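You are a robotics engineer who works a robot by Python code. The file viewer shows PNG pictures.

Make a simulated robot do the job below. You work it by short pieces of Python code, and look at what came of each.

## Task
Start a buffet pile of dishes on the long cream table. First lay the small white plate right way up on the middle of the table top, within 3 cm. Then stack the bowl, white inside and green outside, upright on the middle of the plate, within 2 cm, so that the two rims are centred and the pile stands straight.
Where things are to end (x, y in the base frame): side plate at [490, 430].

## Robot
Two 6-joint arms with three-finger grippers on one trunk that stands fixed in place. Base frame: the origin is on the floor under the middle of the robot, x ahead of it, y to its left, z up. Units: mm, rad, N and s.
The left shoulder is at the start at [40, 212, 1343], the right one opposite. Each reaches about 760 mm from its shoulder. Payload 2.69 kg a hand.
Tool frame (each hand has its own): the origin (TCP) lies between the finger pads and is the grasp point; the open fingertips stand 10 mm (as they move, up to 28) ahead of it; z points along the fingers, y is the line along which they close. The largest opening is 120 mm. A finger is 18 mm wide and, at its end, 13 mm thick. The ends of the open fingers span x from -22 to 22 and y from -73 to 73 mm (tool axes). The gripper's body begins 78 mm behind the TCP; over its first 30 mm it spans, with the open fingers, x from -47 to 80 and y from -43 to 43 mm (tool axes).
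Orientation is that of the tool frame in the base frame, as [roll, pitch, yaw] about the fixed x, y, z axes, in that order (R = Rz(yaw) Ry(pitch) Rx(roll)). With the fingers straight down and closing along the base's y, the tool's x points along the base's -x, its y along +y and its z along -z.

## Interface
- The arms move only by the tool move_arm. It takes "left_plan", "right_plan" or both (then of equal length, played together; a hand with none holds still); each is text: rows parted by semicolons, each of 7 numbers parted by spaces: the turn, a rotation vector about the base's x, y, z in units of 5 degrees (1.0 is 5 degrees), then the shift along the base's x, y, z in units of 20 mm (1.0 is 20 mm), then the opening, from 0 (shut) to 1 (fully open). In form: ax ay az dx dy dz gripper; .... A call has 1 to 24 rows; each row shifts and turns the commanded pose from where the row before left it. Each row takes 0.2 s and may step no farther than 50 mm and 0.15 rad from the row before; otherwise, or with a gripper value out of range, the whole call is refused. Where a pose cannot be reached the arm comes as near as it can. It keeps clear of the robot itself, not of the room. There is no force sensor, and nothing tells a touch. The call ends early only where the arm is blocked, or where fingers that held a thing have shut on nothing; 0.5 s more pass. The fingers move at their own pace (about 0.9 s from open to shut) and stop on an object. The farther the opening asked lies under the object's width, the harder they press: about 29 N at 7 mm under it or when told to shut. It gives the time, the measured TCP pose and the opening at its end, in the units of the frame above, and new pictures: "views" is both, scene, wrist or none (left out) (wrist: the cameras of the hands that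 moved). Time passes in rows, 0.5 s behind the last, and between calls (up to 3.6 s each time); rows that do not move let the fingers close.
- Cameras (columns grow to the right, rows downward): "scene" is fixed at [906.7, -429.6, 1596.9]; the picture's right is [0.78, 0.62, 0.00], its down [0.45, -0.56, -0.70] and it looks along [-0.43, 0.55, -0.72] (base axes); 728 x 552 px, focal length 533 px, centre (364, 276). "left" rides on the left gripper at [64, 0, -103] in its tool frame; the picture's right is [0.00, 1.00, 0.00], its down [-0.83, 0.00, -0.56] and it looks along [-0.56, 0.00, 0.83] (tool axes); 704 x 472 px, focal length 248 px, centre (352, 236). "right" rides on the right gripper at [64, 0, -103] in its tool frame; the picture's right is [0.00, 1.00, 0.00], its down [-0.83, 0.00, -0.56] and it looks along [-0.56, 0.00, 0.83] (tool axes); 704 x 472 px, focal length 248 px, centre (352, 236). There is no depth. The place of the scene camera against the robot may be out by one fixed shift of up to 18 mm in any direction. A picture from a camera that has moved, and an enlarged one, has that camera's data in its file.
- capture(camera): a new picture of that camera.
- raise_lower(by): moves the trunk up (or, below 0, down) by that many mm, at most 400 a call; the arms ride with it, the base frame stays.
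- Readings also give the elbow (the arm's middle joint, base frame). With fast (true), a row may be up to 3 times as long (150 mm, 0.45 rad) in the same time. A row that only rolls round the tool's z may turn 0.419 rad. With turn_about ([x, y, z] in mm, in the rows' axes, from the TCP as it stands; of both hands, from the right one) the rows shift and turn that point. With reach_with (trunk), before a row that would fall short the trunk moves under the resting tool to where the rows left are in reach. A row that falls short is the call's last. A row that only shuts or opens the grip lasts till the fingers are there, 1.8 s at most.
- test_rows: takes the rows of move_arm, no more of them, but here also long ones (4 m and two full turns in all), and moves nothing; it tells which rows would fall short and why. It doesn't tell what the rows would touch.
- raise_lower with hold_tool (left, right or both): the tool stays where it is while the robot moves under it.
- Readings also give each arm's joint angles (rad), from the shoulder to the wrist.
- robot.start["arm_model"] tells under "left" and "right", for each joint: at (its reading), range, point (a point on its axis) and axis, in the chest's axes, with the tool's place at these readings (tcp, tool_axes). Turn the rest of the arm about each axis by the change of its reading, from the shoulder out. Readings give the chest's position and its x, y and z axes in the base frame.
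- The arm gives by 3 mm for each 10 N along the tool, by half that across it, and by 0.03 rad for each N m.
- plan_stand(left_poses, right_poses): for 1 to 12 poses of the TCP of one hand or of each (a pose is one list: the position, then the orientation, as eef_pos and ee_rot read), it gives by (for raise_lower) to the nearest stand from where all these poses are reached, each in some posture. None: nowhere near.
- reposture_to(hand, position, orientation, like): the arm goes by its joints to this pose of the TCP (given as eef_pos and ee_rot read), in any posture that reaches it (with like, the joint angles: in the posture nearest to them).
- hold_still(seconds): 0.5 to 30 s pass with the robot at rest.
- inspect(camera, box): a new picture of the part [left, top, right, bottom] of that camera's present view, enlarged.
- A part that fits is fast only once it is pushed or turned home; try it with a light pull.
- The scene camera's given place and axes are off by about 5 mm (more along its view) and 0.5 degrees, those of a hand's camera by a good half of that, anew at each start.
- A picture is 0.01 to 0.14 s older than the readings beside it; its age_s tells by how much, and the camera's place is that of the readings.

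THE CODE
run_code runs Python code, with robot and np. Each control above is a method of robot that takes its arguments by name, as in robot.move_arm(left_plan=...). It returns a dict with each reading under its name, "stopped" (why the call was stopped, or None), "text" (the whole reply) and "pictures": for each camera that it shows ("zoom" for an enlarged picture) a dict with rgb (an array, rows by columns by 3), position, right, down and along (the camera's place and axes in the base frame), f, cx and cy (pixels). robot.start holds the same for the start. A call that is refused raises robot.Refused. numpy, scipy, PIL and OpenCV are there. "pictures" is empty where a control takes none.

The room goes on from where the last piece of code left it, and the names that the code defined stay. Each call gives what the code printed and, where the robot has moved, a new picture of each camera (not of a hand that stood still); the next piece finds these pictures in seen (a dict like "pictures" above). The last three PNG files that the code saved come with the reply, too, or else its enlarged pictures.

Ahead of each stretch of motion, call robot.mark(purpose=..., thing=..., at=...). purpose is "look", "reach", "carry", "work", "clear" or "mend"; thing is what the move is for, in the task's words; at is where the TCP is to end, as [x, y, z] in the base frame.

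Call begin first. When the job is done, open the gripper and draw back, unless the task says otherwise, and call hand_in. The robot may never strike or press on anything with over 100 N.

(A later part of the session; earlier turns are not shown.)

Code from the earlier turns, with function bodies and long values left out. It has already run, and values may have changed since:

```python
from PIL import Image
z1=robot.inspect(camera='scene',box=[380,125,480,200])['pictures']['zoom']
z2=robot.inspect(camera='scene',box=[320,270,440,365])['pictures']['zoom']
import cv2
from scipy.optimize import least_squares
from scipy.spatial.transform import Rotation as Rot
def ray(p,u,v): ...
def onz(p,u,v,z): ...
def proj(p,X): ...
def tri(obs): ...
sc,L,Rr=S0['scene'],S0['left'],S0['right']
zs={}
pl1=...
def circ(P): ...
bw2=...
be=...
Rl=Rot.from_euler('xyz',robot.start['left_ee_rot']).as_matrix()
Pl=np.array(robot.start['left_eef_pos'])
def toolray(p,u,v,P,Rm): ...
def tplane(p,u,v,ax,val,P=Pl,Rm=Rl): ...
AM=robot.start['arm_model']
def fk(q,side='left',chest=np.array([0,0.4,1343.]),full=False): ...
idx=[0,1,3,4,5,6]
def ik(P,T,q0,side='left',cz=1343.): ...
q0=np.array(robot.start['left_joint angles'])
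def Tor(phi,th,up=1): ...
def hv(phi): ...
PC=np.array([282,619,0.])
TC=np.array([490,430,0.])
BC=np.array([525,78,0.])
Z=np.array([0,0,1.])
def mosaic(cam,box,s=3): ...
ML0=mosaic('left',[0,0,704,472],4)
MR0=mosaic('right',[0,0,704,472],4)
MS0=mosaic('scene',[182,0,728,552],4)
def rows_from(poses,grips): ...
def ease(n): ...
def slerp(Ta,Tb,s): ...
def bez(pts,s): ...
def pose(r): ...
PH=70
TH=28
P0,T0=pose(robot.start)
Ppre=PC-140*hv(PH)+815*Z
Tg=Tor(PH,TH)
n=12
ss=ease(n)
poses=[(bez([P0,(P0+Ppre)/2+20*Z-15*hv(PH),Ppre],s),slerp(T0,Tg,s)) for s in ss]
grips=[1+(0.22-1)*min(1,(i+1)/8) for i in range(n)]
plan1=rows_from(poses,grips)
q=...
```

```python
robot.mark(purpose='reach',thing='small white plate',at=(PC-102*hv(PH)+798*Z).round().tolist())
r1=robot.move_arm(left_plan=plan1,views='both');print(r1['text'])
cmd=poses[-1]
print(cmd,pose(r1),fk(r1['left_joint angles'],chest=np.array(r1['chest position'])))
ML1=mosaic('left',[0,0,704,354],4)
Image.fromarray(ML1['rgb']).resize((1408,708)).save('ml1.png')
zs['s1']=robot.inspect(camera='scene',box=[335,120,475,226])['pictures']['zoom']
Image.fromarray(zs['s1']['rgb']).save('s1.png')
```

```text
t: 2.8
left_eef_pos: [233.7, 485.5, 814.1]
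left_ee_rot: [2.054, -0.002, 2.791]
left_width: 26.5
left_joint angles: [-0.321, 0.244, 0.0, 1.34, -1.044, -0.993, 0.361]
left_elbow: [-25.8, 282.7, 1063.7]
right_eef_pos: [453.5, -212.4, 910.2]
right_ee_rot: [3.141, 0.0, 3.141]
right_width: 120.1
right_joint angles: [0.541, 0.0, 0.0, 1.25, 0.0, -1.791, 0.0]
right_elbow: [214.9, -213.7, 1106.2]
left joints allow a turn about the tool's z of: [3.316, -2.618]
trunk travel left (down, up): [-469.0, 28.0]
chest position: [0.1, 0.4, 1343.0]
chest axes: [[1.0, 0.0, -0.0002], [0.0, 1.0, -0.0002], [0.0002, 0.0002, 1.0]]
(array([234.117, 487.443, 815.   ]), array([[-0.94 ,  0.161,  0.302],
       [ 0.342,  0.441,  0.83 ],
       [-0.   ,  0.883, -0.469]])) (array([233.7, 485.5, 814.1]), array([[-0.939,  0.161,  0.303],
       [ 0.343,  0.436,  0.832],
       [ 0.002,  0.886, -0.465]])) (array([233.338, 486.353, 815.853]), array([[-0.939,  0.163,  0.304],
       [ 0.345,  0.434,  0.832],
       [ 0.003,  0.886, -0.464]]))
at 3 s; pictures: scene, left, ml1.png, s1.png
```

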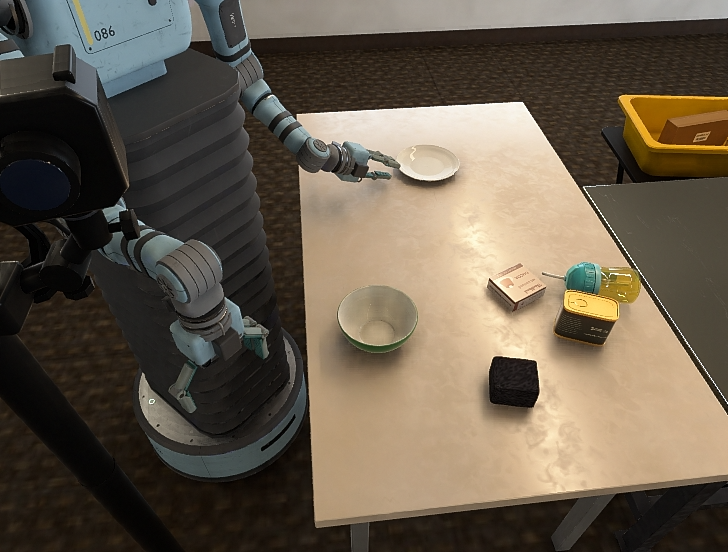

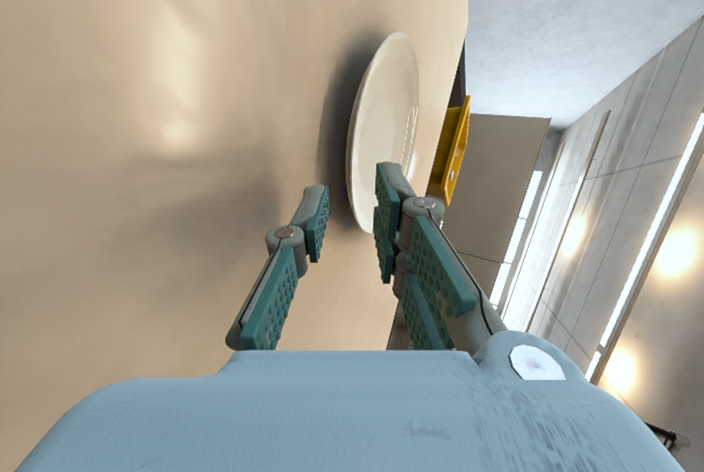

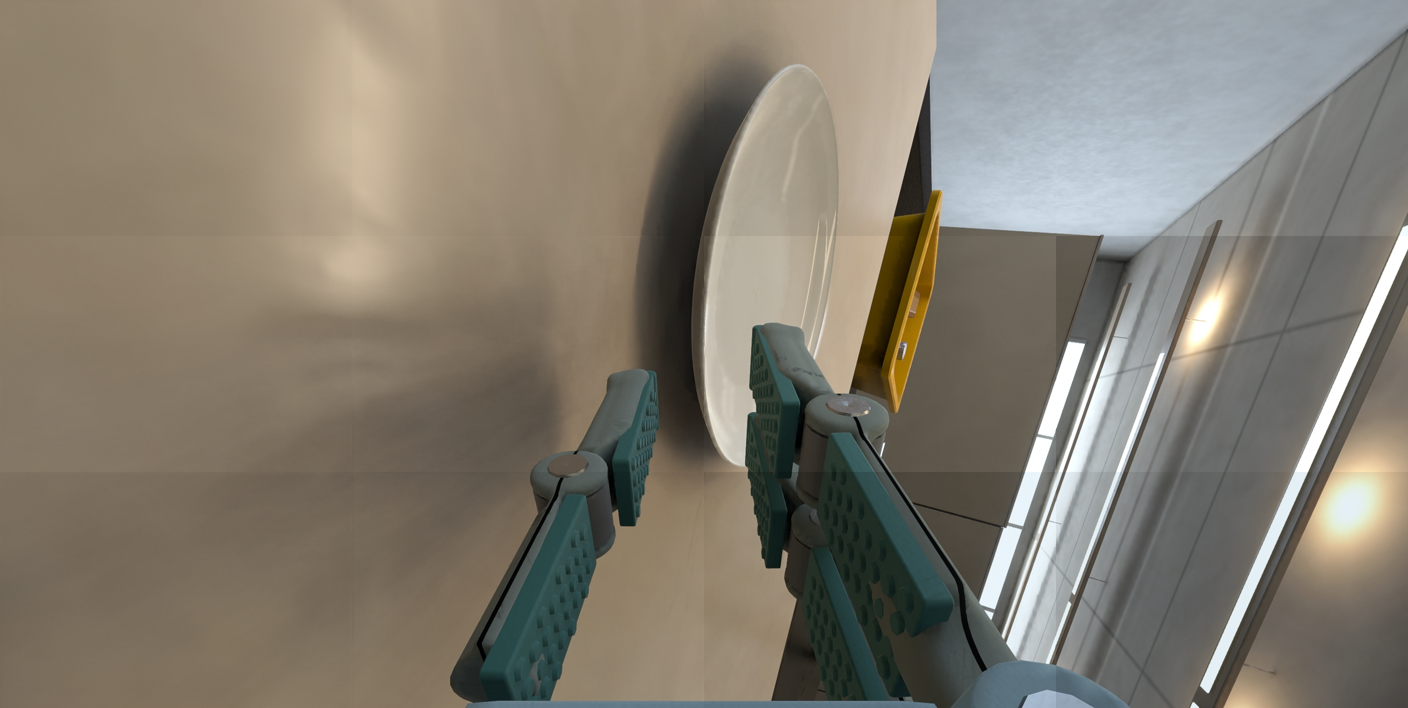

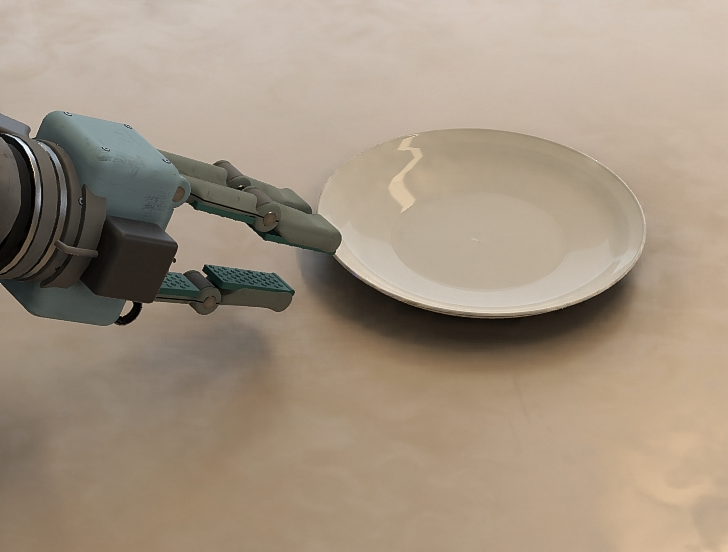

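```python
P1,T1=pose(r1)
L1=r1['pictures']['left']
print('cam in tool',T1.T@(L1['position']-P1),T1.T@L1['along'],T1.T@L1['right'])
print(L1['position'])
def crop(p,box,s=1,name=None,gam=1):
    l,t,r_,b=box
    o=dict(p);im=p['rgb'][t:b,l:r_]
    im=cv2.resize(im,None,fx=s,fy=s,interpolation=cv2.INTER_CUBIC)
    o['rgb']=im;o['f']=p['f']*s;o['cx']=(p['cx']-l)*s;o['cy']=(p['cy']-t)*s
    if name: Image.fromarray(((im/255.)**gam*255).astype(np.uint8)).save(name)
    return o
def draw(p,curves,name,gam=1):
    im=((p['rgb']/255.)**gam*255).astype(np.uint8).copy()
    cols=[(255,0,0),(0,200,0),(0,0,255),(255,0,255),(0,200,200),(255,160,0)]
    for k,c in enumerate(curves):
        for u,v in proj(p,c):
            if abs(u)<1e4 and abs(v)<1e4: cv2.circle(im,(int(round(u)),int(round(v))),1,cols[k%6],-1)
    Image.fromarray(im).save(name)
def ring3(c,r,z,n=90):
    a=np.linspace(0,2*np.pi,n,endpoint=False);return np.c_[c[0]+r*np.cos(a),c[1]+r*np.sin(a),np.full(n,z)]
c1=crop(ML1,[1150,60,1950,1100],1)
draw(c1,[ring3(PC,84.8,785)],'c1.png')
crop(ML1,[1150,60,1950,1100],1,'c1raw.png')
c0=crop(ML0,[2000,0,2816,700],1,'c0.png')
```

```text
cam in tool [  63.593    1.963 -102.525] [-0.557 -0.002  0.83 ] [-0.005  1.    -0.   ]
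[143.2 422.9 863.6]
at 3 s; pictures: c1.png, c1raw.png, c0.png
```

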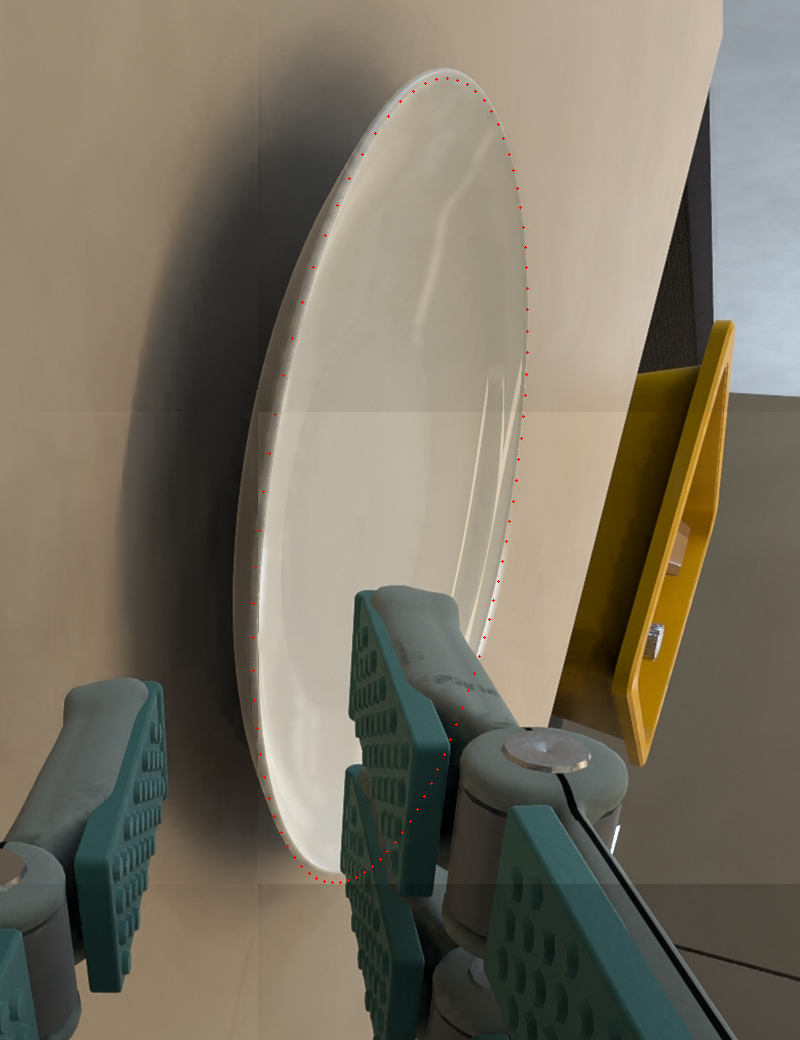

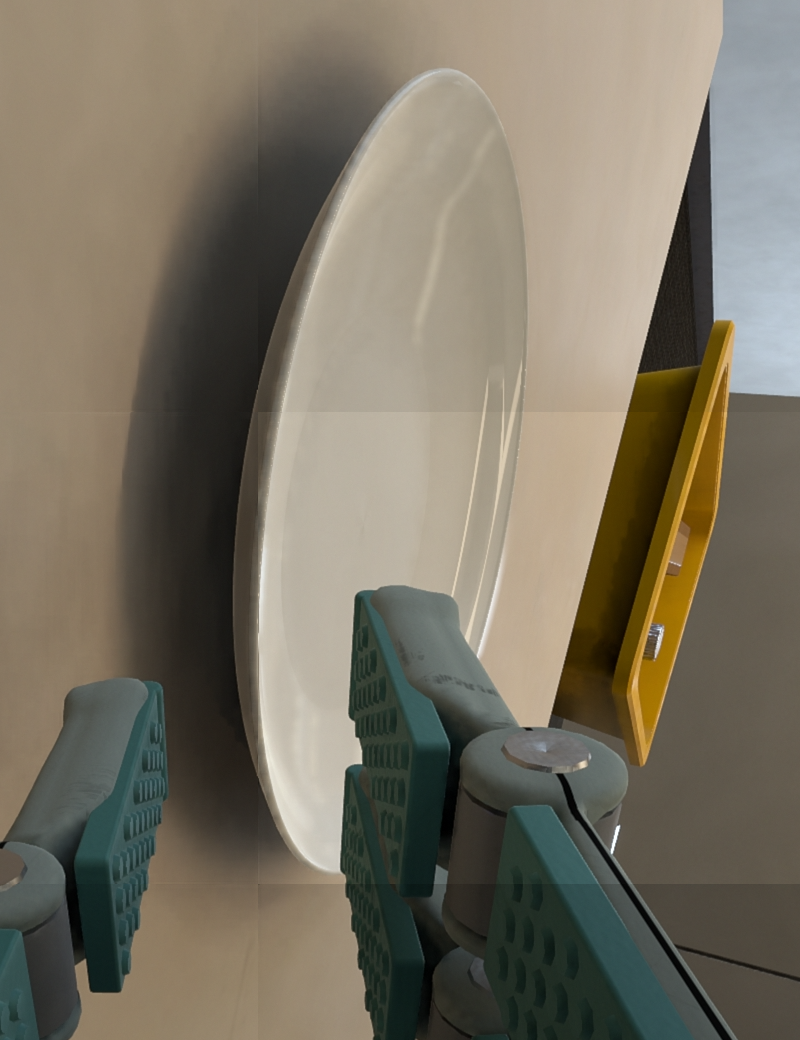

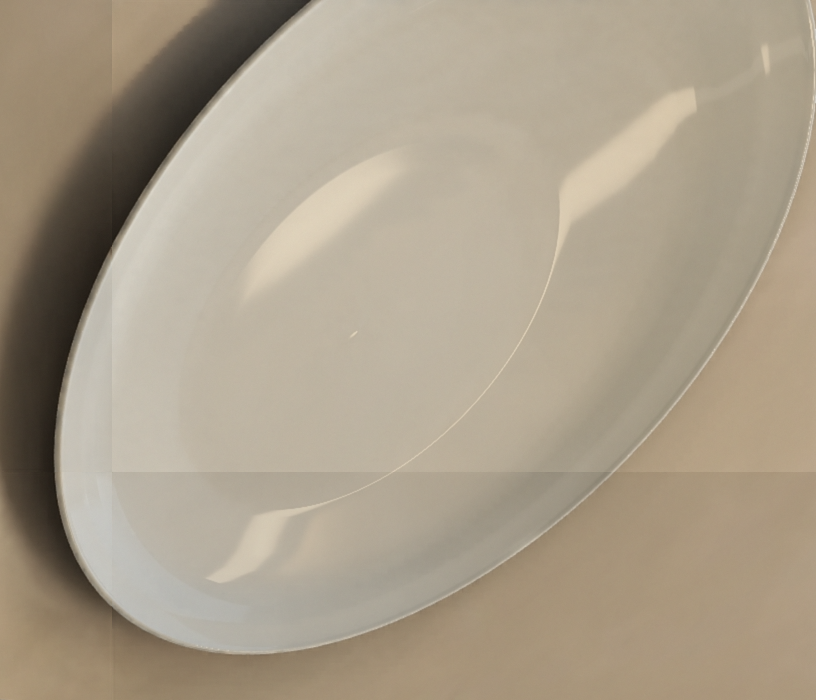

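```python
from scipy.ndimage import gaussian_filter as gf
def ortho(p,z,xr,yr,res=0.5):
    xs=np.arange(*xr,res);ys=np.arange(*yr,res)
    X,Y=np.meshgrid(xs,ys);W=np.stack([X,Y,np.full_like(X,z)],-1)
    uv=proj(p,W).astype(np.float32)-0.5
    ok=((W-p['position'])@p['along'])>1
    uv[~ok]=-10
    return cv2.remap(gf(p['rgb'].astype(np.float32),(1,1,0)),uv[...,0],uv[...,1],cv2.INTER_LINEAR)
def hp(im,a=1.5,b=12):
    g=np.log(im.mean(2)+1);return gf(g,a)-gf(g,b)
xr,yr=(130,480),(400,720)
ims=[ortho(p,762,xr,yr) for p in (ML0,ML1,MS0)]
Image.fromarray(np.hstack([np.clip(128+hp(i)*7000,0,255).astype(np.uint8) for i in ims])).save('o.png')
```

```text
at 3 s; pictures: none, as the robot has not moved
```

View /workdir/runs/start0/o.png

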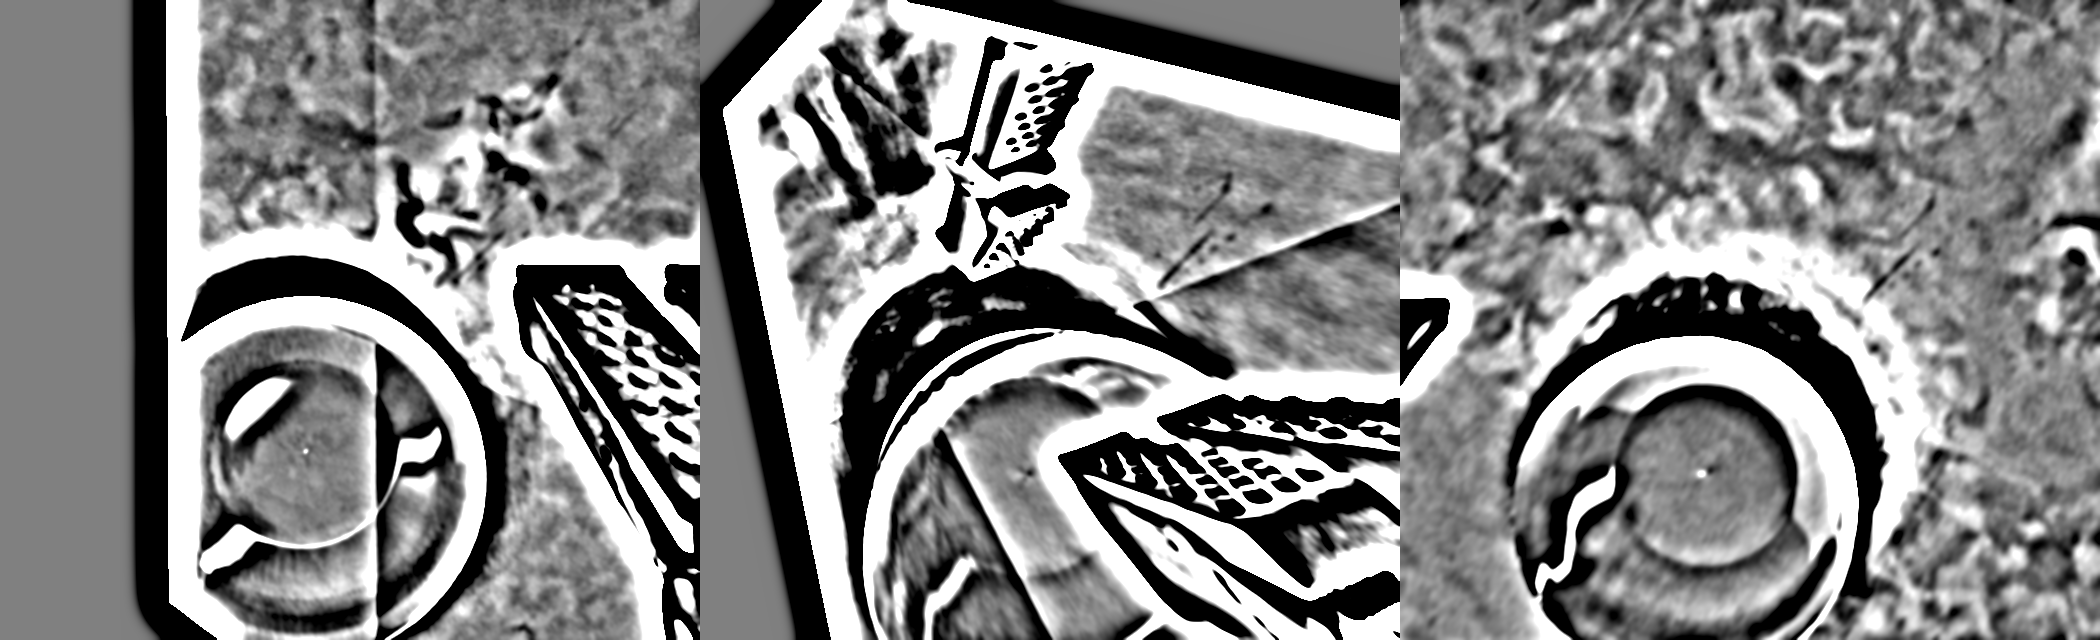

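```python
from scipy.ndimage import map_coordinates
def snap(p,pts,nrm,w=6,sig=1.0):
    im=p.setdefault('_g',gf(p['rgb'].astype(np.float32),(sig,sig,0)))
    out=[];ts=np.arange(-w,w+.01,.25)
    for q,n in zip(pts,nrm):
        xy=q[None]+ts[:,None]*n[None]
        v=np.stack([map_coordinates(im[...,c],[xy[:,1]-.5,xy[:,0]-.5],order=1,mode='nearest') for c in range(3)],-1)
        g=gf(np.linalg.norm(np.gradient(v,axis=0),axis=1),2);out.append(xy[np.argmax(g)])
    return np.array(out)
def edge(p,a,b,n=14,w=8):
    a,b=np.array(a,float),np.array(b,float);d=(b-a)/np.linalg.norm(b-a);nn=np.array([-d[1],d[0]])
    pts=snap(p,[a+(b-a)*s for s in np.linspace(0,1,n)],[nn]*n,w)
    for it in range(3):
        c=np.polyfit((pts-a)@d,(pts-a)@nn,1);e=(pts-a)@nn-np.polyval(c,(pts-a)@d)
        pts=pts[np.abs(e)<max(0.6,1.5*e.std())]
    print(len(pts),round(e.std(),2),c.round(3));return pts
# edges: 0 near long, 1 far long, 2 end at -y, 3 end at +y
E=[('L0',0,edge(ML0,(520,490),(200,1195))),('L0',2,edge(ML0,(200,1247),(540,1385))),('L0',1,edge(ML0,(2400,1163),(2800,988))),
   ('L1',1,edge(ML1,(1868,115),(1705,770))),('L1',1,edge(ML1,(1588,1225),(1548,1385))),('L1',3,edge(ML1,(1873,5),(1873,85))),
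   ('S',0,edge(MS0,(459,480),(532,2060))),('S',3,edge(MS0,(480,456),(1340,409))),('S',1,edge(MS0,(1372,422),(1595,735))),
   ('R0',2,edge(MR0,(1305,1188),(1590,1385)))]
for k in ('_g',): pass
xr,yr=(340,440),(470,570)
ims=[ortho(p,764,xr,yr,0.2) for p in (ML0,ML1,MS0,zs['s1'])]
Image.fromarray(np.hstack([np.clip(128+hp(i,2,12)*9000,0,255).astype(np.uint8) for i in ims])).save('o2.png')
```

```text
14 0.08 [ 0.006 -0.979]
14 0.07 [-0.009  1.171]
14 0.07 [-0.011  2.471]
14 0.08 [0.004 0.1  ]
14 0.07 [0.002 1.   ]
14 0.0 [0. 0.]
14 0.19 [0.002 0.521]
12 0.15 [ 0.    -0.835]
11 1.54 [0.019 1.933]
14 0.08 [-0.025  7.979]
at 3 s; pictures: o2.png
```

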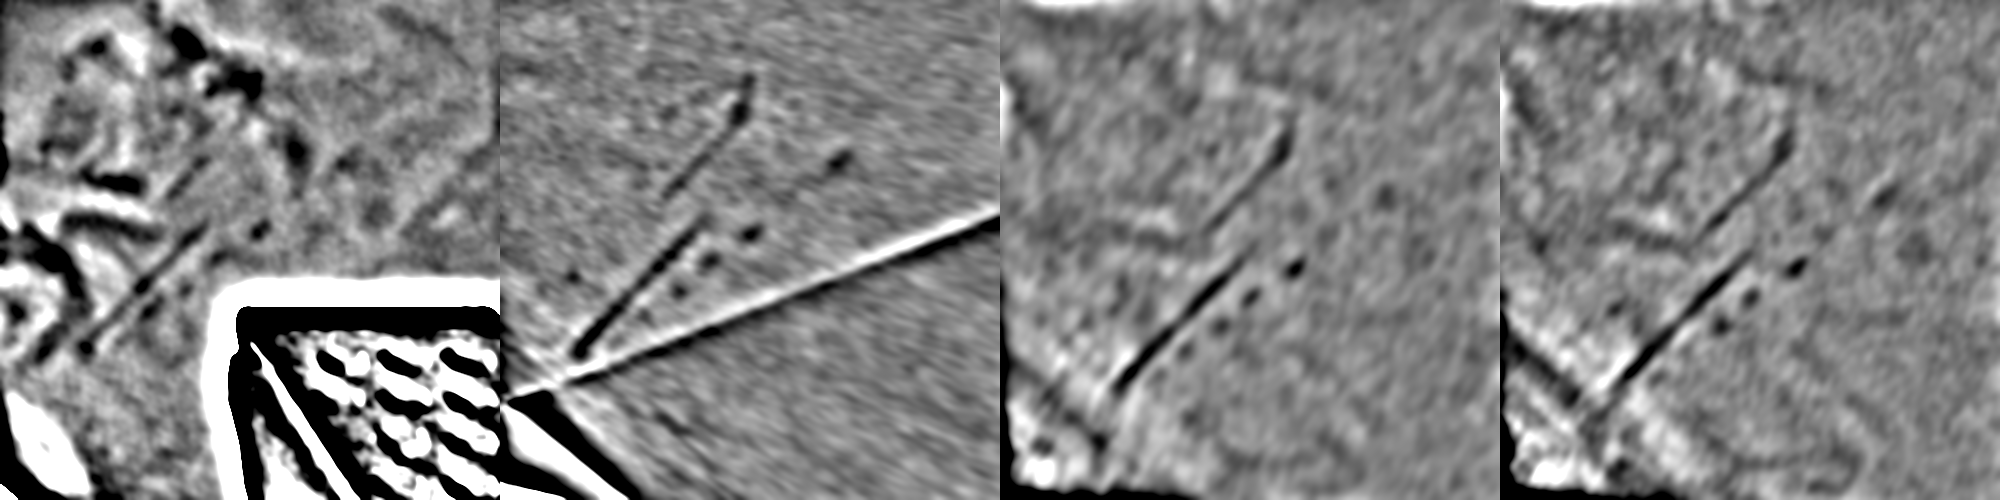

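View /workdir/runs/start0/o2.png

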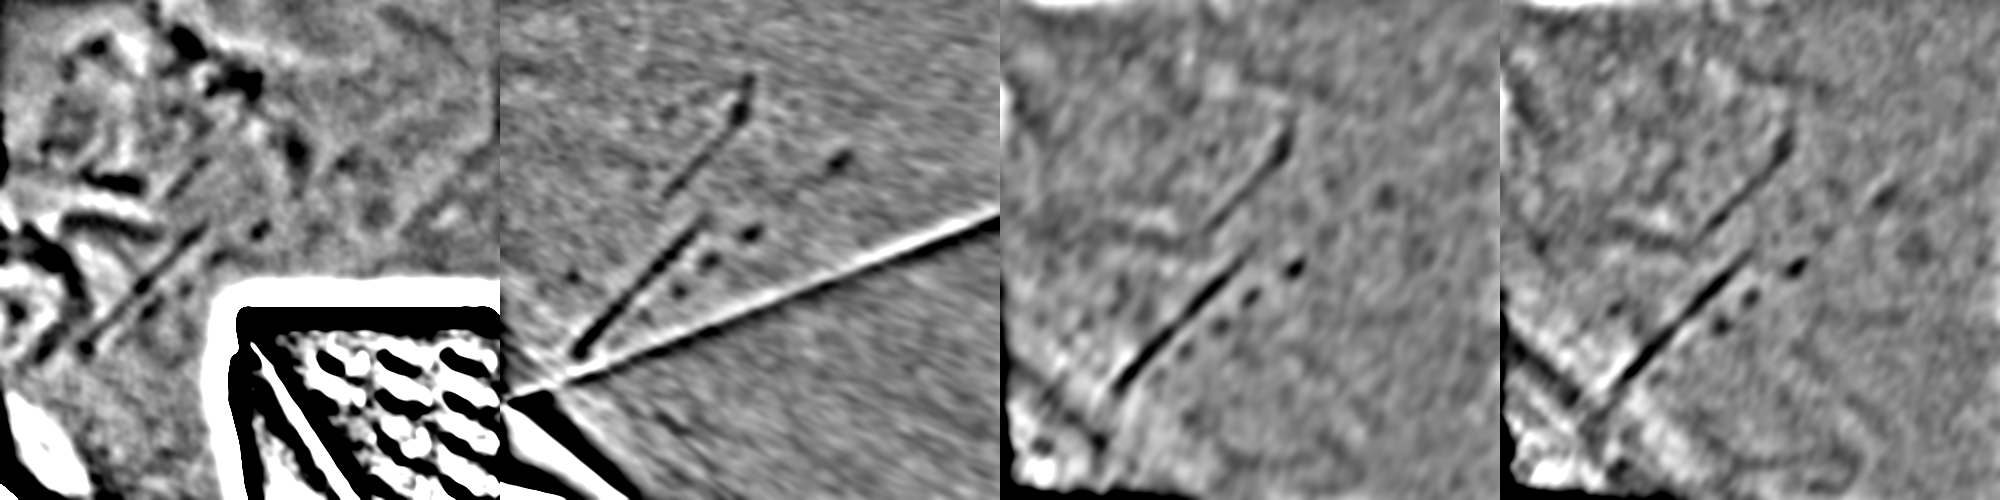

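```python
def camtool(p):
    al,dn,rt=[np.array(p[k],float) for k in ('along','down','right')]
    a=np.arctan2(.556,.831)
    z=np.cos(a)*al-np.sin(a)*dn;x=-np.sin(a)*al-np.cos(a)*dn
    T=np.c_[x,rt,z];u,s,vt=np.linalg.svd(T);T=u@vt
    return p['position']-T@np.array([64,0,-103.]),T
Pc1,Tc1=camtool(L1);print(Pc1,Tc1,camtool(L))
rim1=[(445,68),(480,88),(505,135),(521,210),(527,300),(524,400),(512,500),(495,595),(483,648),(335,874),(305,865),(280,830),(263,780),(255,700),(256,600),(263,500),(276,400),(300,290),(335,190),(370,125),(410,82)]
rim0=[(310,0),(230,75),(160,168),(100,275),(65,370),(54,450),(62,530),(95,595),(160,640),(240,655),(330,643),(430,606),(540,537),(640,443),(730,325),(790,205),(814,100)]
for z in (783,784,785,786): print(z,circ([onz(c1,*q,z) for q in rim1]),circ([onz(c0,*q,z) for q in rim0]))
print('lower finger, x=9 plane')
for q in [(162,684),(148,682),(125,678),(95,681),(72,688),(64,702),(64,722),(35,780),(5,840),(120,848)]:
    t=tplane(c1,*q,0,9,Pc1,Tc1);w=Pc1+Tc1@t;print(q,t,w)
print('upper x=22')
for q in [(355,594),(372,590),(400,585),(440,592),(457,603),(460,628),(420,742)]:
    t=tplane(c1,*q,0,22,Pc1,Tc1);w=Pc1+Tc1@t;print(q,t,w)
PCm=np.array([280.3,619.8,0])
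print('underside silhouette: z of the ray at radius r (entering)')
rs=[84,82,80,78,75,72,70,65,60]
print(rs)
for q in [(320,205),(300,255),(272,335),(255,410),(240,500),(233,590),(236,680),(247,750)]:
    o,d=ray(c1,*q);ts=np.linspace(100,400,6001);X=o+ts[:,None]*d;rr=np.linalg.norm(X[:,:2]-PCm[:2],axis=1)
    k=np.argmin(rr);print(q,round(rr[k],1),[round(float(np.interp(-r,-rr[:k],X[:k,2])),1) if r>rr[k] else None for r in rs])
```

```text
[234.6   486.372 815.41 ] [[-0.938  0.166  0.305]
 [ 0.347  0.434  0.832]
 [ 0.006  0.886 -0.464]] (array([332.447, 360.344, 986.055]), array([[-1.   ,  0.004,  0.002],
       [ 0.004,  1.   , -0.002],
       [-0.002, -0.002, -1.   ]]))
783 (array([284.561, 624.361]), np.float64(87.16594171909462), np.float64(1.0001047610247353)) (array([281.684, 620.33 ]), np.float64(85.18418149884177), np.float64(0.3991893015935767))
784 (array([282.807, 621.862]), np.float64(86.08447842232852), np.float64(0.9876965133693326)) (array([281.64 , 619.481]), np.float64(84.90571081725315), np.float64(0.3978843349325797))
785 (array([281.053, 619.362]), np.float64(85.0030151255686), np.float64(0.9752882657139362)) (array([281.596, 618.633]), np.float64(84.62724013566007), np.float64(0.396579368271595))
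786 (array([279.299, 616.863]), np.float64(83.92155182880124), np.float64(0.9628800180585176)) (array([281.552, 617.785]), np.float64(84.34876945407073), np.float64(0.39527440161063304))
lower finger, x=9 plane
(162, 684) [  9.    -13.697  30.503] [233.179 508.917 789.166]
(148, 682) [  9.    -15.762  31.24 ] [233.062 508.635 786.995]
(125, 678) [  9.    -19.223  32.734] [232.943 508.376 783.236]
(95, 681) [  9.    -23.405  31.611] [231.908 505.628 780.054]
(72, 688) [  9.    -26.307  29.048] [230.646 502.237 778.674]
(64, 702) [  9.    -26.642  24.143] [229.097 498.013 780.655]
(64, 722) [  9.    -25.58   17.611] [227.284 493.041 784.628]
(35, 780) [  9.    -26.358   1.307] [222.189 479.145 791.51 ]
(5, 840) [  9.    -27.009 -12.349] [217.922 467.505 797.274]
(120, 848) [  9.    -14.546 -13.973] [219.493 471.561 809.066]
upper x=22
(355, 594) [22.    13.104 30.245] [225.348 524.836 813.096]
(372, 590) [22.    15.568 31.989] [226.288 527.356 814.468]
(400, 585) [22.    19.658 34.224] [227.646 530.988 817.054]
(440, 592) [22.    24.723 31.112] [227.538 530.598 822.984]
(457, 603) [22.    26.256 26.453] [226.373 527.388 826.505]
(460, 628) [22.    25.019 16.798] [223.227 518.822 829.892]
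(420, 742) [ 22.     15.682 -15.504] [211.842 487.908 836.622]
underside silhouette: z of the ray at radius r (entering)
[84, 82, 80, 78, 75, 72, 70, 65, 60]
(320, 205) 63.6 [782.4, 781.0, 779.5, 777.9, 775.4, 772.7, 770.6, 763.3, None]
(300, 255) 54.6 [782.2, 780.9, 779.6, 778.3, 776.2, 774.1, 772.6, 768.5, 763.5]
(272, 335) 38.8 [781.3, 780.2, 779.0, 777.9, 776.1, 774.3, 773.1, 770.0, 766.7]
(255, 410) 22.6 [781.1, 780.0, 779.0, 777.9, 776.2, 774.6, 773.5, 770.7, 767.9]
(240, 500) 1.7 [780.7, 779.7, 778.6, 777.5, 775.9, 774.3, 773.3, 770.6, 768.0]
(233, 590) 20.4 [780.5, 779.4, 778.4, 777.3, 775.6, 774.0, 772.9, 770.1, 767.3]
(236, 680) 42.7 [780.8, 779.6, 778.4, 777.2, 775.4, 773.5, 772.2, 769.0, 765.5]
(247, 750) 59.7 [781.3, 779.9, 778.5, 777.0, 774.8, 772.3, 770.6, 765.4, 756.1]
at 3 s; pictures: none, as the robot has not moved
```

```python
a_=np.arctan2(.556,.831)
CT=np.array([[0,1,0],[-np.cos(a_),0,-np.sin(a_)],[-np.sin(a_),0,np.cos(a_)]]).T  # right,down,along in tool
def setcam(p,pos,Rc):
    return dict(position=pos,right=Rc[:,0],down=Rc[:,1],along=Rc[:,2],f=p['f'],cx=p['cx'],cy=p['cy'],rgb=p.get('rgb'))
def handcam(p,P,T,m): return setcam(p,P+T@(np.array([64,0,-103.])+m[:3]),T@Rot.from_rotvec(m[3:]/1000).as_matrix()@CT)
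def scenecam(p,m):
    Rc=np.c_[p['right'],p['down'],p['along']];return setcam(p,p['position']+m[:3],Rot.from_rotvec(m[3:]/1000).as_matrix()@Rc)
def avgpose(r):
    c=[pose(r),fk(r['left_joint angles'],chest=np.array(r['chest position']))]
    if 'left' in r['pictures']: c.append(camtool(r['pictures']['left']))
    return np.mean([a for a,b in c],0),Rot.from_matrix([b for a,b in c]).mean().as_matrix()
A0,A1=avgpose(robot.start),avgpose(r1)
def o2pix(p,u,v): return proj(p,[340+.2*u,470+.2*v,764])
PTS=[[('L0',ML0,o2pix(ML0,259,231)),('L1',ML1,o2pix(ML1,251,233)),('S',MS0,o2pix(MS0,295,268))],
     [('L0',ML0,o2pix(ML0,217,258)),('L1',ML1,o2pix(ML1,209,261)),('S',MS0,o2pix(MS0,251,297))]]
dimple=[('L0',c0,(353,334)),('S',z1,(337,301)),('L1',ML1,proj(ML1,[130+.5*327,400+.5*474,762]))]
rim1t=rim1[:12]+[(370,125),(410,82)]
fing=[('L0',zs['h'],(525,66),(8.7,-60,9.7)),('L0',zs['h'],(555,168),(-8.7,-60,9.7)),('L0',zs['i'],(183,42),(21.7,60,9.7)),('L0',zs['i'],(156,135),(4.3,60,9.7)),('L0',zs['i'],(145,173),(-4.3,60,9.7)),('L0',zs['i'],(122,248),(-21.7,60,9.7)),
      ('L1',c1,(162,684),(8.7,-13.4,27.3)),('L1',c1,(355,594),(21.7,13.4,27.3)),('L1',c1,(350,716),(4.3,13.3,27.3)),('L1',c1,(346,768),(-4.3,13.4,27.3)),('L1',c1,(341,870),(-21.7,13.3,27.3)),('L1',c1,(167,795),(-8.7,-13.3,27.3))]
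sfing=[(0,zs['f'],(393,366),(22,60,10)),(0,zs['f'],(425,377),(4,60,10)),(0,zs['f'],(442,385),(-4,60,10)),(0,zs['f'],(476,396),(-22,60,10)),(1,zs['s1'],(295,291),(-9,-13.3,27.5)),(1,zs['s1'],(333,254),(-22,13.3,27.5))]
def unpack(x):
    d=dict(m=x[:6],e0=x[6:12],e1=x[12:18],s=x[18:24],tab=x[24:30],pl=x[30:35],pts=x[35:39].reshape(2,2),bw=x[39:43])
    d['poses']=[(A[0]+e[:3],Rot.from_rotvec(e[3:]/1000).as_matrix()@A[1]) for A,e in ((A0,d['e0']),(A1,d['e1']))]
    return d
def res(x,show=False):
    d=unpack(x);out={}
    def cam(k,p): return scenecam(p,d['s']) if k=='S' else handcam(p,*d['poses'][int(k[1])],d['m'])
    def perp(c,uv,X):
        o,dd=ray(c,*uv);return np.cross(X-o,dd)
    out['prior']=np.r_[d['m'][:3]/2,d['m'][3:]/4,d['e0'][:3]/.6,d['e0'][3:]/2,d['e1'][:3]/.6,d['e1'][3:]/2,d['s'][:3]/10,d['s'][3:]/7]
    cx,cy,yaw,Lh,Wh,tz=d['tab'];u=hv(yaw);v=hv(yaw+90);e=[]
    for k,i,pts in E:
        if k=='R0':continue
        c=cam(k,{'L0':ML0,'L1':ML1,'S':MS0}[k])
        A=np.array([cx,cy,tz-3])+[-Wh*u,Wh*u,-Lh*v,Lh*v][i];dl=v if i<2 else u;outw=[-u,u,-v,v][i]
        for q in (pts[0],pts[-1]):
            o,dd=ray(c,*q);n=np.cross(dd,dl);n/=np.linalg.norm(n);n*=np.sign(n@outw)
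            e.append(((o-A)@n-3)/(1.5 if k=='S' else .6))
    out['edges']=np.array(e)
    px,py,pr,pz,dz=d['pl'];e=[]
    for k,p,pts,sg in (('L0',c0,rim0,1),('L1',c1,rim1t,1.5),('S',z1,pl1,2)):
        c=cam(k,p);e+=[(np.linalg.norm(onz(c,*q,pz)[:2]-[px,py])-pr)/sg for q in pts]
    out['rim']=np.array(e);e=[]
    bx,by,br,bz=d['bw']
    for k,p,pts,sg in (('L0',zs['e'],be,1),('S',z2,bw2,1.5)):
        c=cam(k,p);e+=[(np.linalg.norm(onz(c,*q,bz)[:2]-[bx,by])-br)/sg for q in pts]
    out['brim']=np.array(e)
    out['dimple']=np.concatenate([perp(cam(k,p),uv,np.array([px,py,dz]))/.8 for k,p,uv in dimple])
    out['pts']=np.concatenate([perp(cam(k,p),uv,np.r_[X,tz])/.4 for X,o in zip(d['pts'],PTS) for k,p,uv in o])
    out['fing']=np.concatenate([perp(cam(k,p),uv,d['poses'][int(k[1])][0]+d['poses'][int(k[1])][1]@X)/.4 for k,p,uv,X in fing])
    out['sfing']=np.concatenate([perp(cam('S',p),uv,d['poses'][k][0]+d['poses'][k][1]@X)/.7 for k,p,uv,X in sfing])
    if show: print({k:round(float(np.sqrt(np.mean(v**2))),2) for k,v in out.items()})
    return np.concatenate(list(out.values()))
x0=np.r_[np.zeros(24),490,430,44.5,607,357,763.7,281,619,85,785,770,391,516,383,522,525,78,74,830]
sol=least_squares(res,x0);res(sol.x,True);D=unpack(sol.x)
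sd=np.sqrt(np.diag(np.linalg.inv(sol.jac.T@sol.jac)))
for k,v in D.items(): print(k,v)
print(sd)
```

```text
{'prior': 0.39, 'edges': 0.56, 'rim': 0.57, 'brim': 0.4, 'dimple': 0.79, 'pts': 0.2, 'fing': 0.35, 'sfing': 0.61}
m [-1.161  0.149 -0.396  0.244 -0.027 -1.762]
e0 [-0.239  0.085 -0.291  0.166  0.443  0.61 ]
e1 [ 0.256 -0.074  0.317 -0.389  0.061 -0.618]
s [-4.894 -2.917 -7.028  3.697  0.114  6.22 ]
tab [488.15  432.945  45.028 604.503 356.055 764.89 ]
pl [280.566 616.668  84.025 786.035 771.742]
pts [[390.704 515.689]
 [382.158 521.15 ]]
bw [524.063  82.772  73.946 833.242]
poses [(array([331.477, 360.307, 985.014]), array([[-1.   ,  0.001,  0.003],
       [ 0.001,  1.   , -0.002],
       [-0.003, -0.002, -1.   ]])), (array([234.136, 486.001, 815.437]), array([[-0.938,  0.164,  0.305],
       [ 0.346,  0.435,  0.832],
       [ 0.003,  0.886, -0.465]]))]
[0.323 0.29  0.349 1.618 2.148 1.691 0.507 0.5   0.535 1.53  1.744 1.735
 0.511 0.503 0.541 1.422 1.509 1.838 3.365 3.718 3.74  2.043 2.168 2.338
 1.756 2.214 0.145 2.335 1.295 0.749 0.697 0.919 0.334 0.705 0.922 0.746
 0.676 0.734 0.679 1.267 1.338 0.345 1.048]
at 3 s; pictures: none, as the robot has not moved
```

```python
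TZ=764.9;PC=np.array([280.6,616.7,0]);BC=np.array([524.1,82.8,0])
Pa,Ta=D['poses'][1]
Pg=PC-91*hv(PH)+801.3*Z
n=6
poses=[(bez([Pa,PC-112*hv(PH)+801.3*Z,Pg],s),Ta) for s in ease(n)]
robot.mark(purpose='reach',thing='small white plate',at=Pg.round().tolist())
r2=robot.move_arm(left_plan=rows_from(poses,[0.22]*n),views='both');print(r2['text'])
A2=avgpose(r2);print(Pg,A2)
zz=robot.inspect(camera='left',box=[240,110,464,260])['pictures']['zoom']
Image.fromarray(zz['rgb']).save('w2.png')
ML2=mosaic('left',[176,0,528,354],4)
draw(handcam(crop(ML2,[300,0,1300,1300]),*A2,D['m']),[ring3(PC,84,786)],'w2b.png')
zs['s2']=robot.inspect(camera='scene',box=[355,130,465,213])['pictures']['zoom']
draw(scenecam(zs['s2'],D['s']),[ring3(PC,84,786)],'s2.png')
```

```text
t: 4.3
left_eef_pos: [249.9, 530.5, 801.9]
left_ee_rot: [2.057, 0.001, 2.794]
left_width: 26.5
left_joint angles: [-0.211, 0.328, 0.0, 1.127, -1.016, -0.888, 0.44]
left_elbow: [10.2, 305.4, 1068.3]
right_eef_pos: [453.5, -212.4, 910.2]
right_ee_rot: [3.141, 0.0, 3.141]
right_width: 120.1
right_joint angles: [0.541, 0.0, 0.0, 1.25, 0.0, -1.791, 0.0]
right_elbow: [214.9, -213.7, 1106.2]
left joints allow a turn about the tool's z of: [3.316, -2.443]
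trunk travel left (down, up): [-469.0, 28.0]
chest position: [-0.0, 0.5, 1343.0]
chest axes: [[1.0, 0.0, -0.0002], [0.0, 1.0, -0.0002], [0.0002, 0.0002, 1.0]]
[249.476 531.188 801.3  ] (array([250.37 , 530.894, 801.96 ]), array([[-0.939,  0.161,  0.303],
       [ 0.343,  0.439,  0.831],
       [ 0.001,  0.884, -0.467]]))
at 4 s; pictures: scene, left, w2.png, w2b.png, s2.png
```

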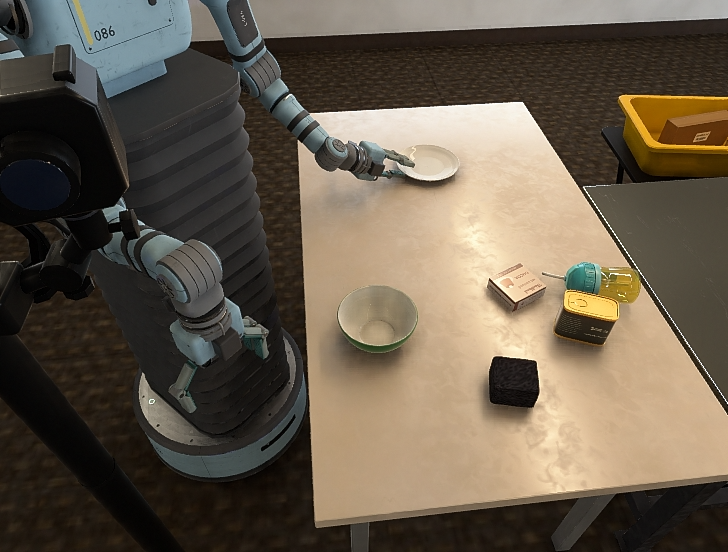

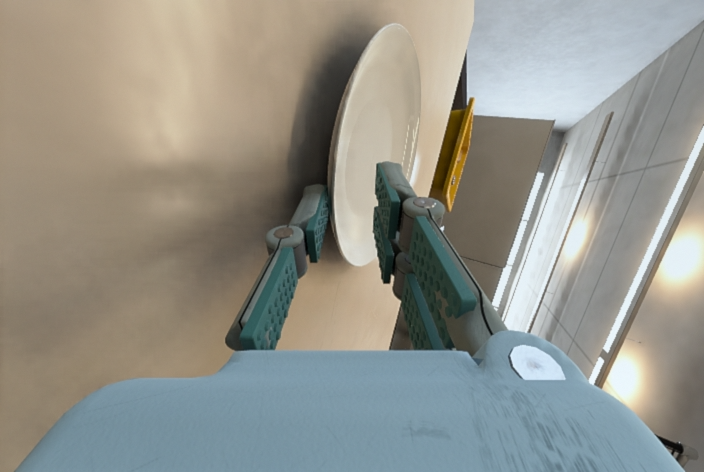

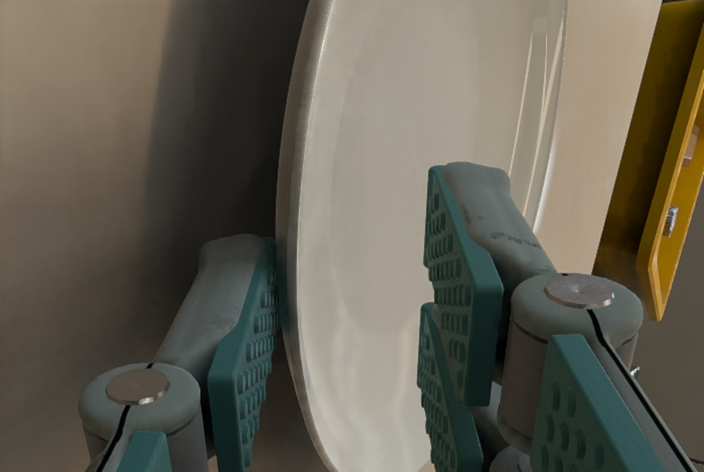

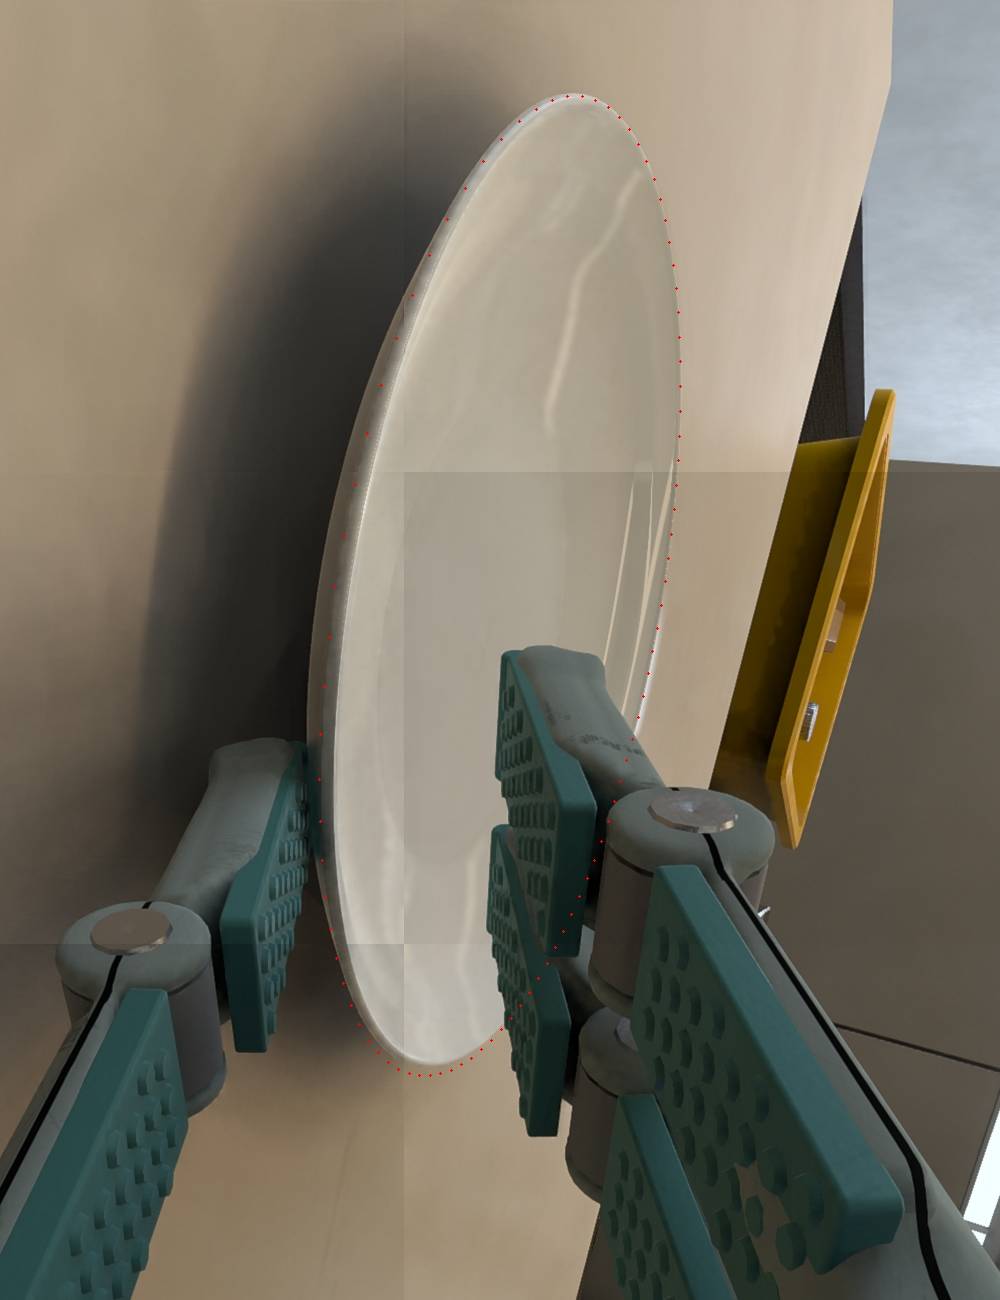

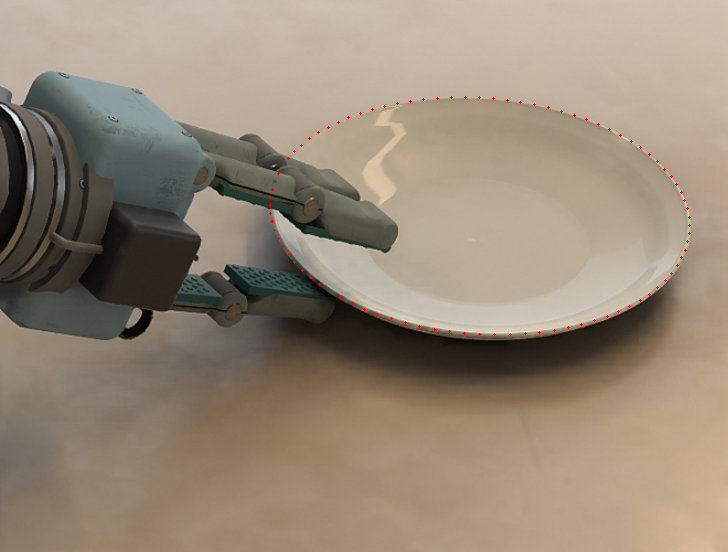

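```python
Pa,Ta=A2
Pb=Pa+4*hv(PH)-1.4*Z
poses=[(Pa,Ta),(Pa+2*hv(PH)-1.1*Z,Ta),(Pb,Ta),(Pb,Ta),(Pb,Ta)]
robot.mark(purpose='reach',thing='small white plate',at=Pb.round().tolist())
r3=robot.move_arm(left_plan=rows_from(poses,[0.22,0.22,0.22,0]),views='both');print(r3['text'])
A3=avgpose(r3);print(Pb,A3)
ML3=mosaic('left',[176,0,528,354],4)
c3=crop(ML3,[300,0,1300,1300])
draw(handcam(c3,*A3,D['m']),[ring3(PC,84,786)],'w3b.png')
zs['s3']=robot.inspect(camera='scene',box=[355,130,465,213])['pictures']['zoom']
draw(scenecam(zs['s3'],D['s']),[ring3(PC,84,786)],'s3.png')
```

```text
t: 6.2
left_eef_pos: [250.1, 535.0, 801.5]
left_ee_rot: [2.066, -0.003, 2.792]
left_width: 5.7
left_joint angles: [-0.208, 0.337, 0.0, 1.119, -1.0, -0.878, 0.435]
left_elbow: [9.8, 309.1, 1066.0]
right_eef_pos: [453.6, -212.1, 910.3]
right_ee_rot: [3.141, 0.0, 3.141]
right_width: 120.1
right_joint angles: [0.541, 0.0, 0.0, 1.25, 0.0, -1.791, 0.0]
right_elbow: [214.9, -213.7, 1106.2]
left joints allow a turn about the tool's z of: [3.316, -2.443]
trunk travel left (down, up): [-469.0, 28.0]
chest position: [0.2, 0.9, 1343.0]
chest axes: [[1.0, 0.0, -0.0003], [0.0, 1.0, -0.0006], [0.0003, 0.0006, 1.0]]
[251.738 534.653 800.56 ] (array([250.855, 535.107, 801.357]), array([[-0.939,  0.166,  0.301],
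       [ 0.344,  0.445,  0.827],
       [ 0.003,  0.88 , -0.475]]))
at 6 s; pictures: scene, left, w3b.png, s3.png
```

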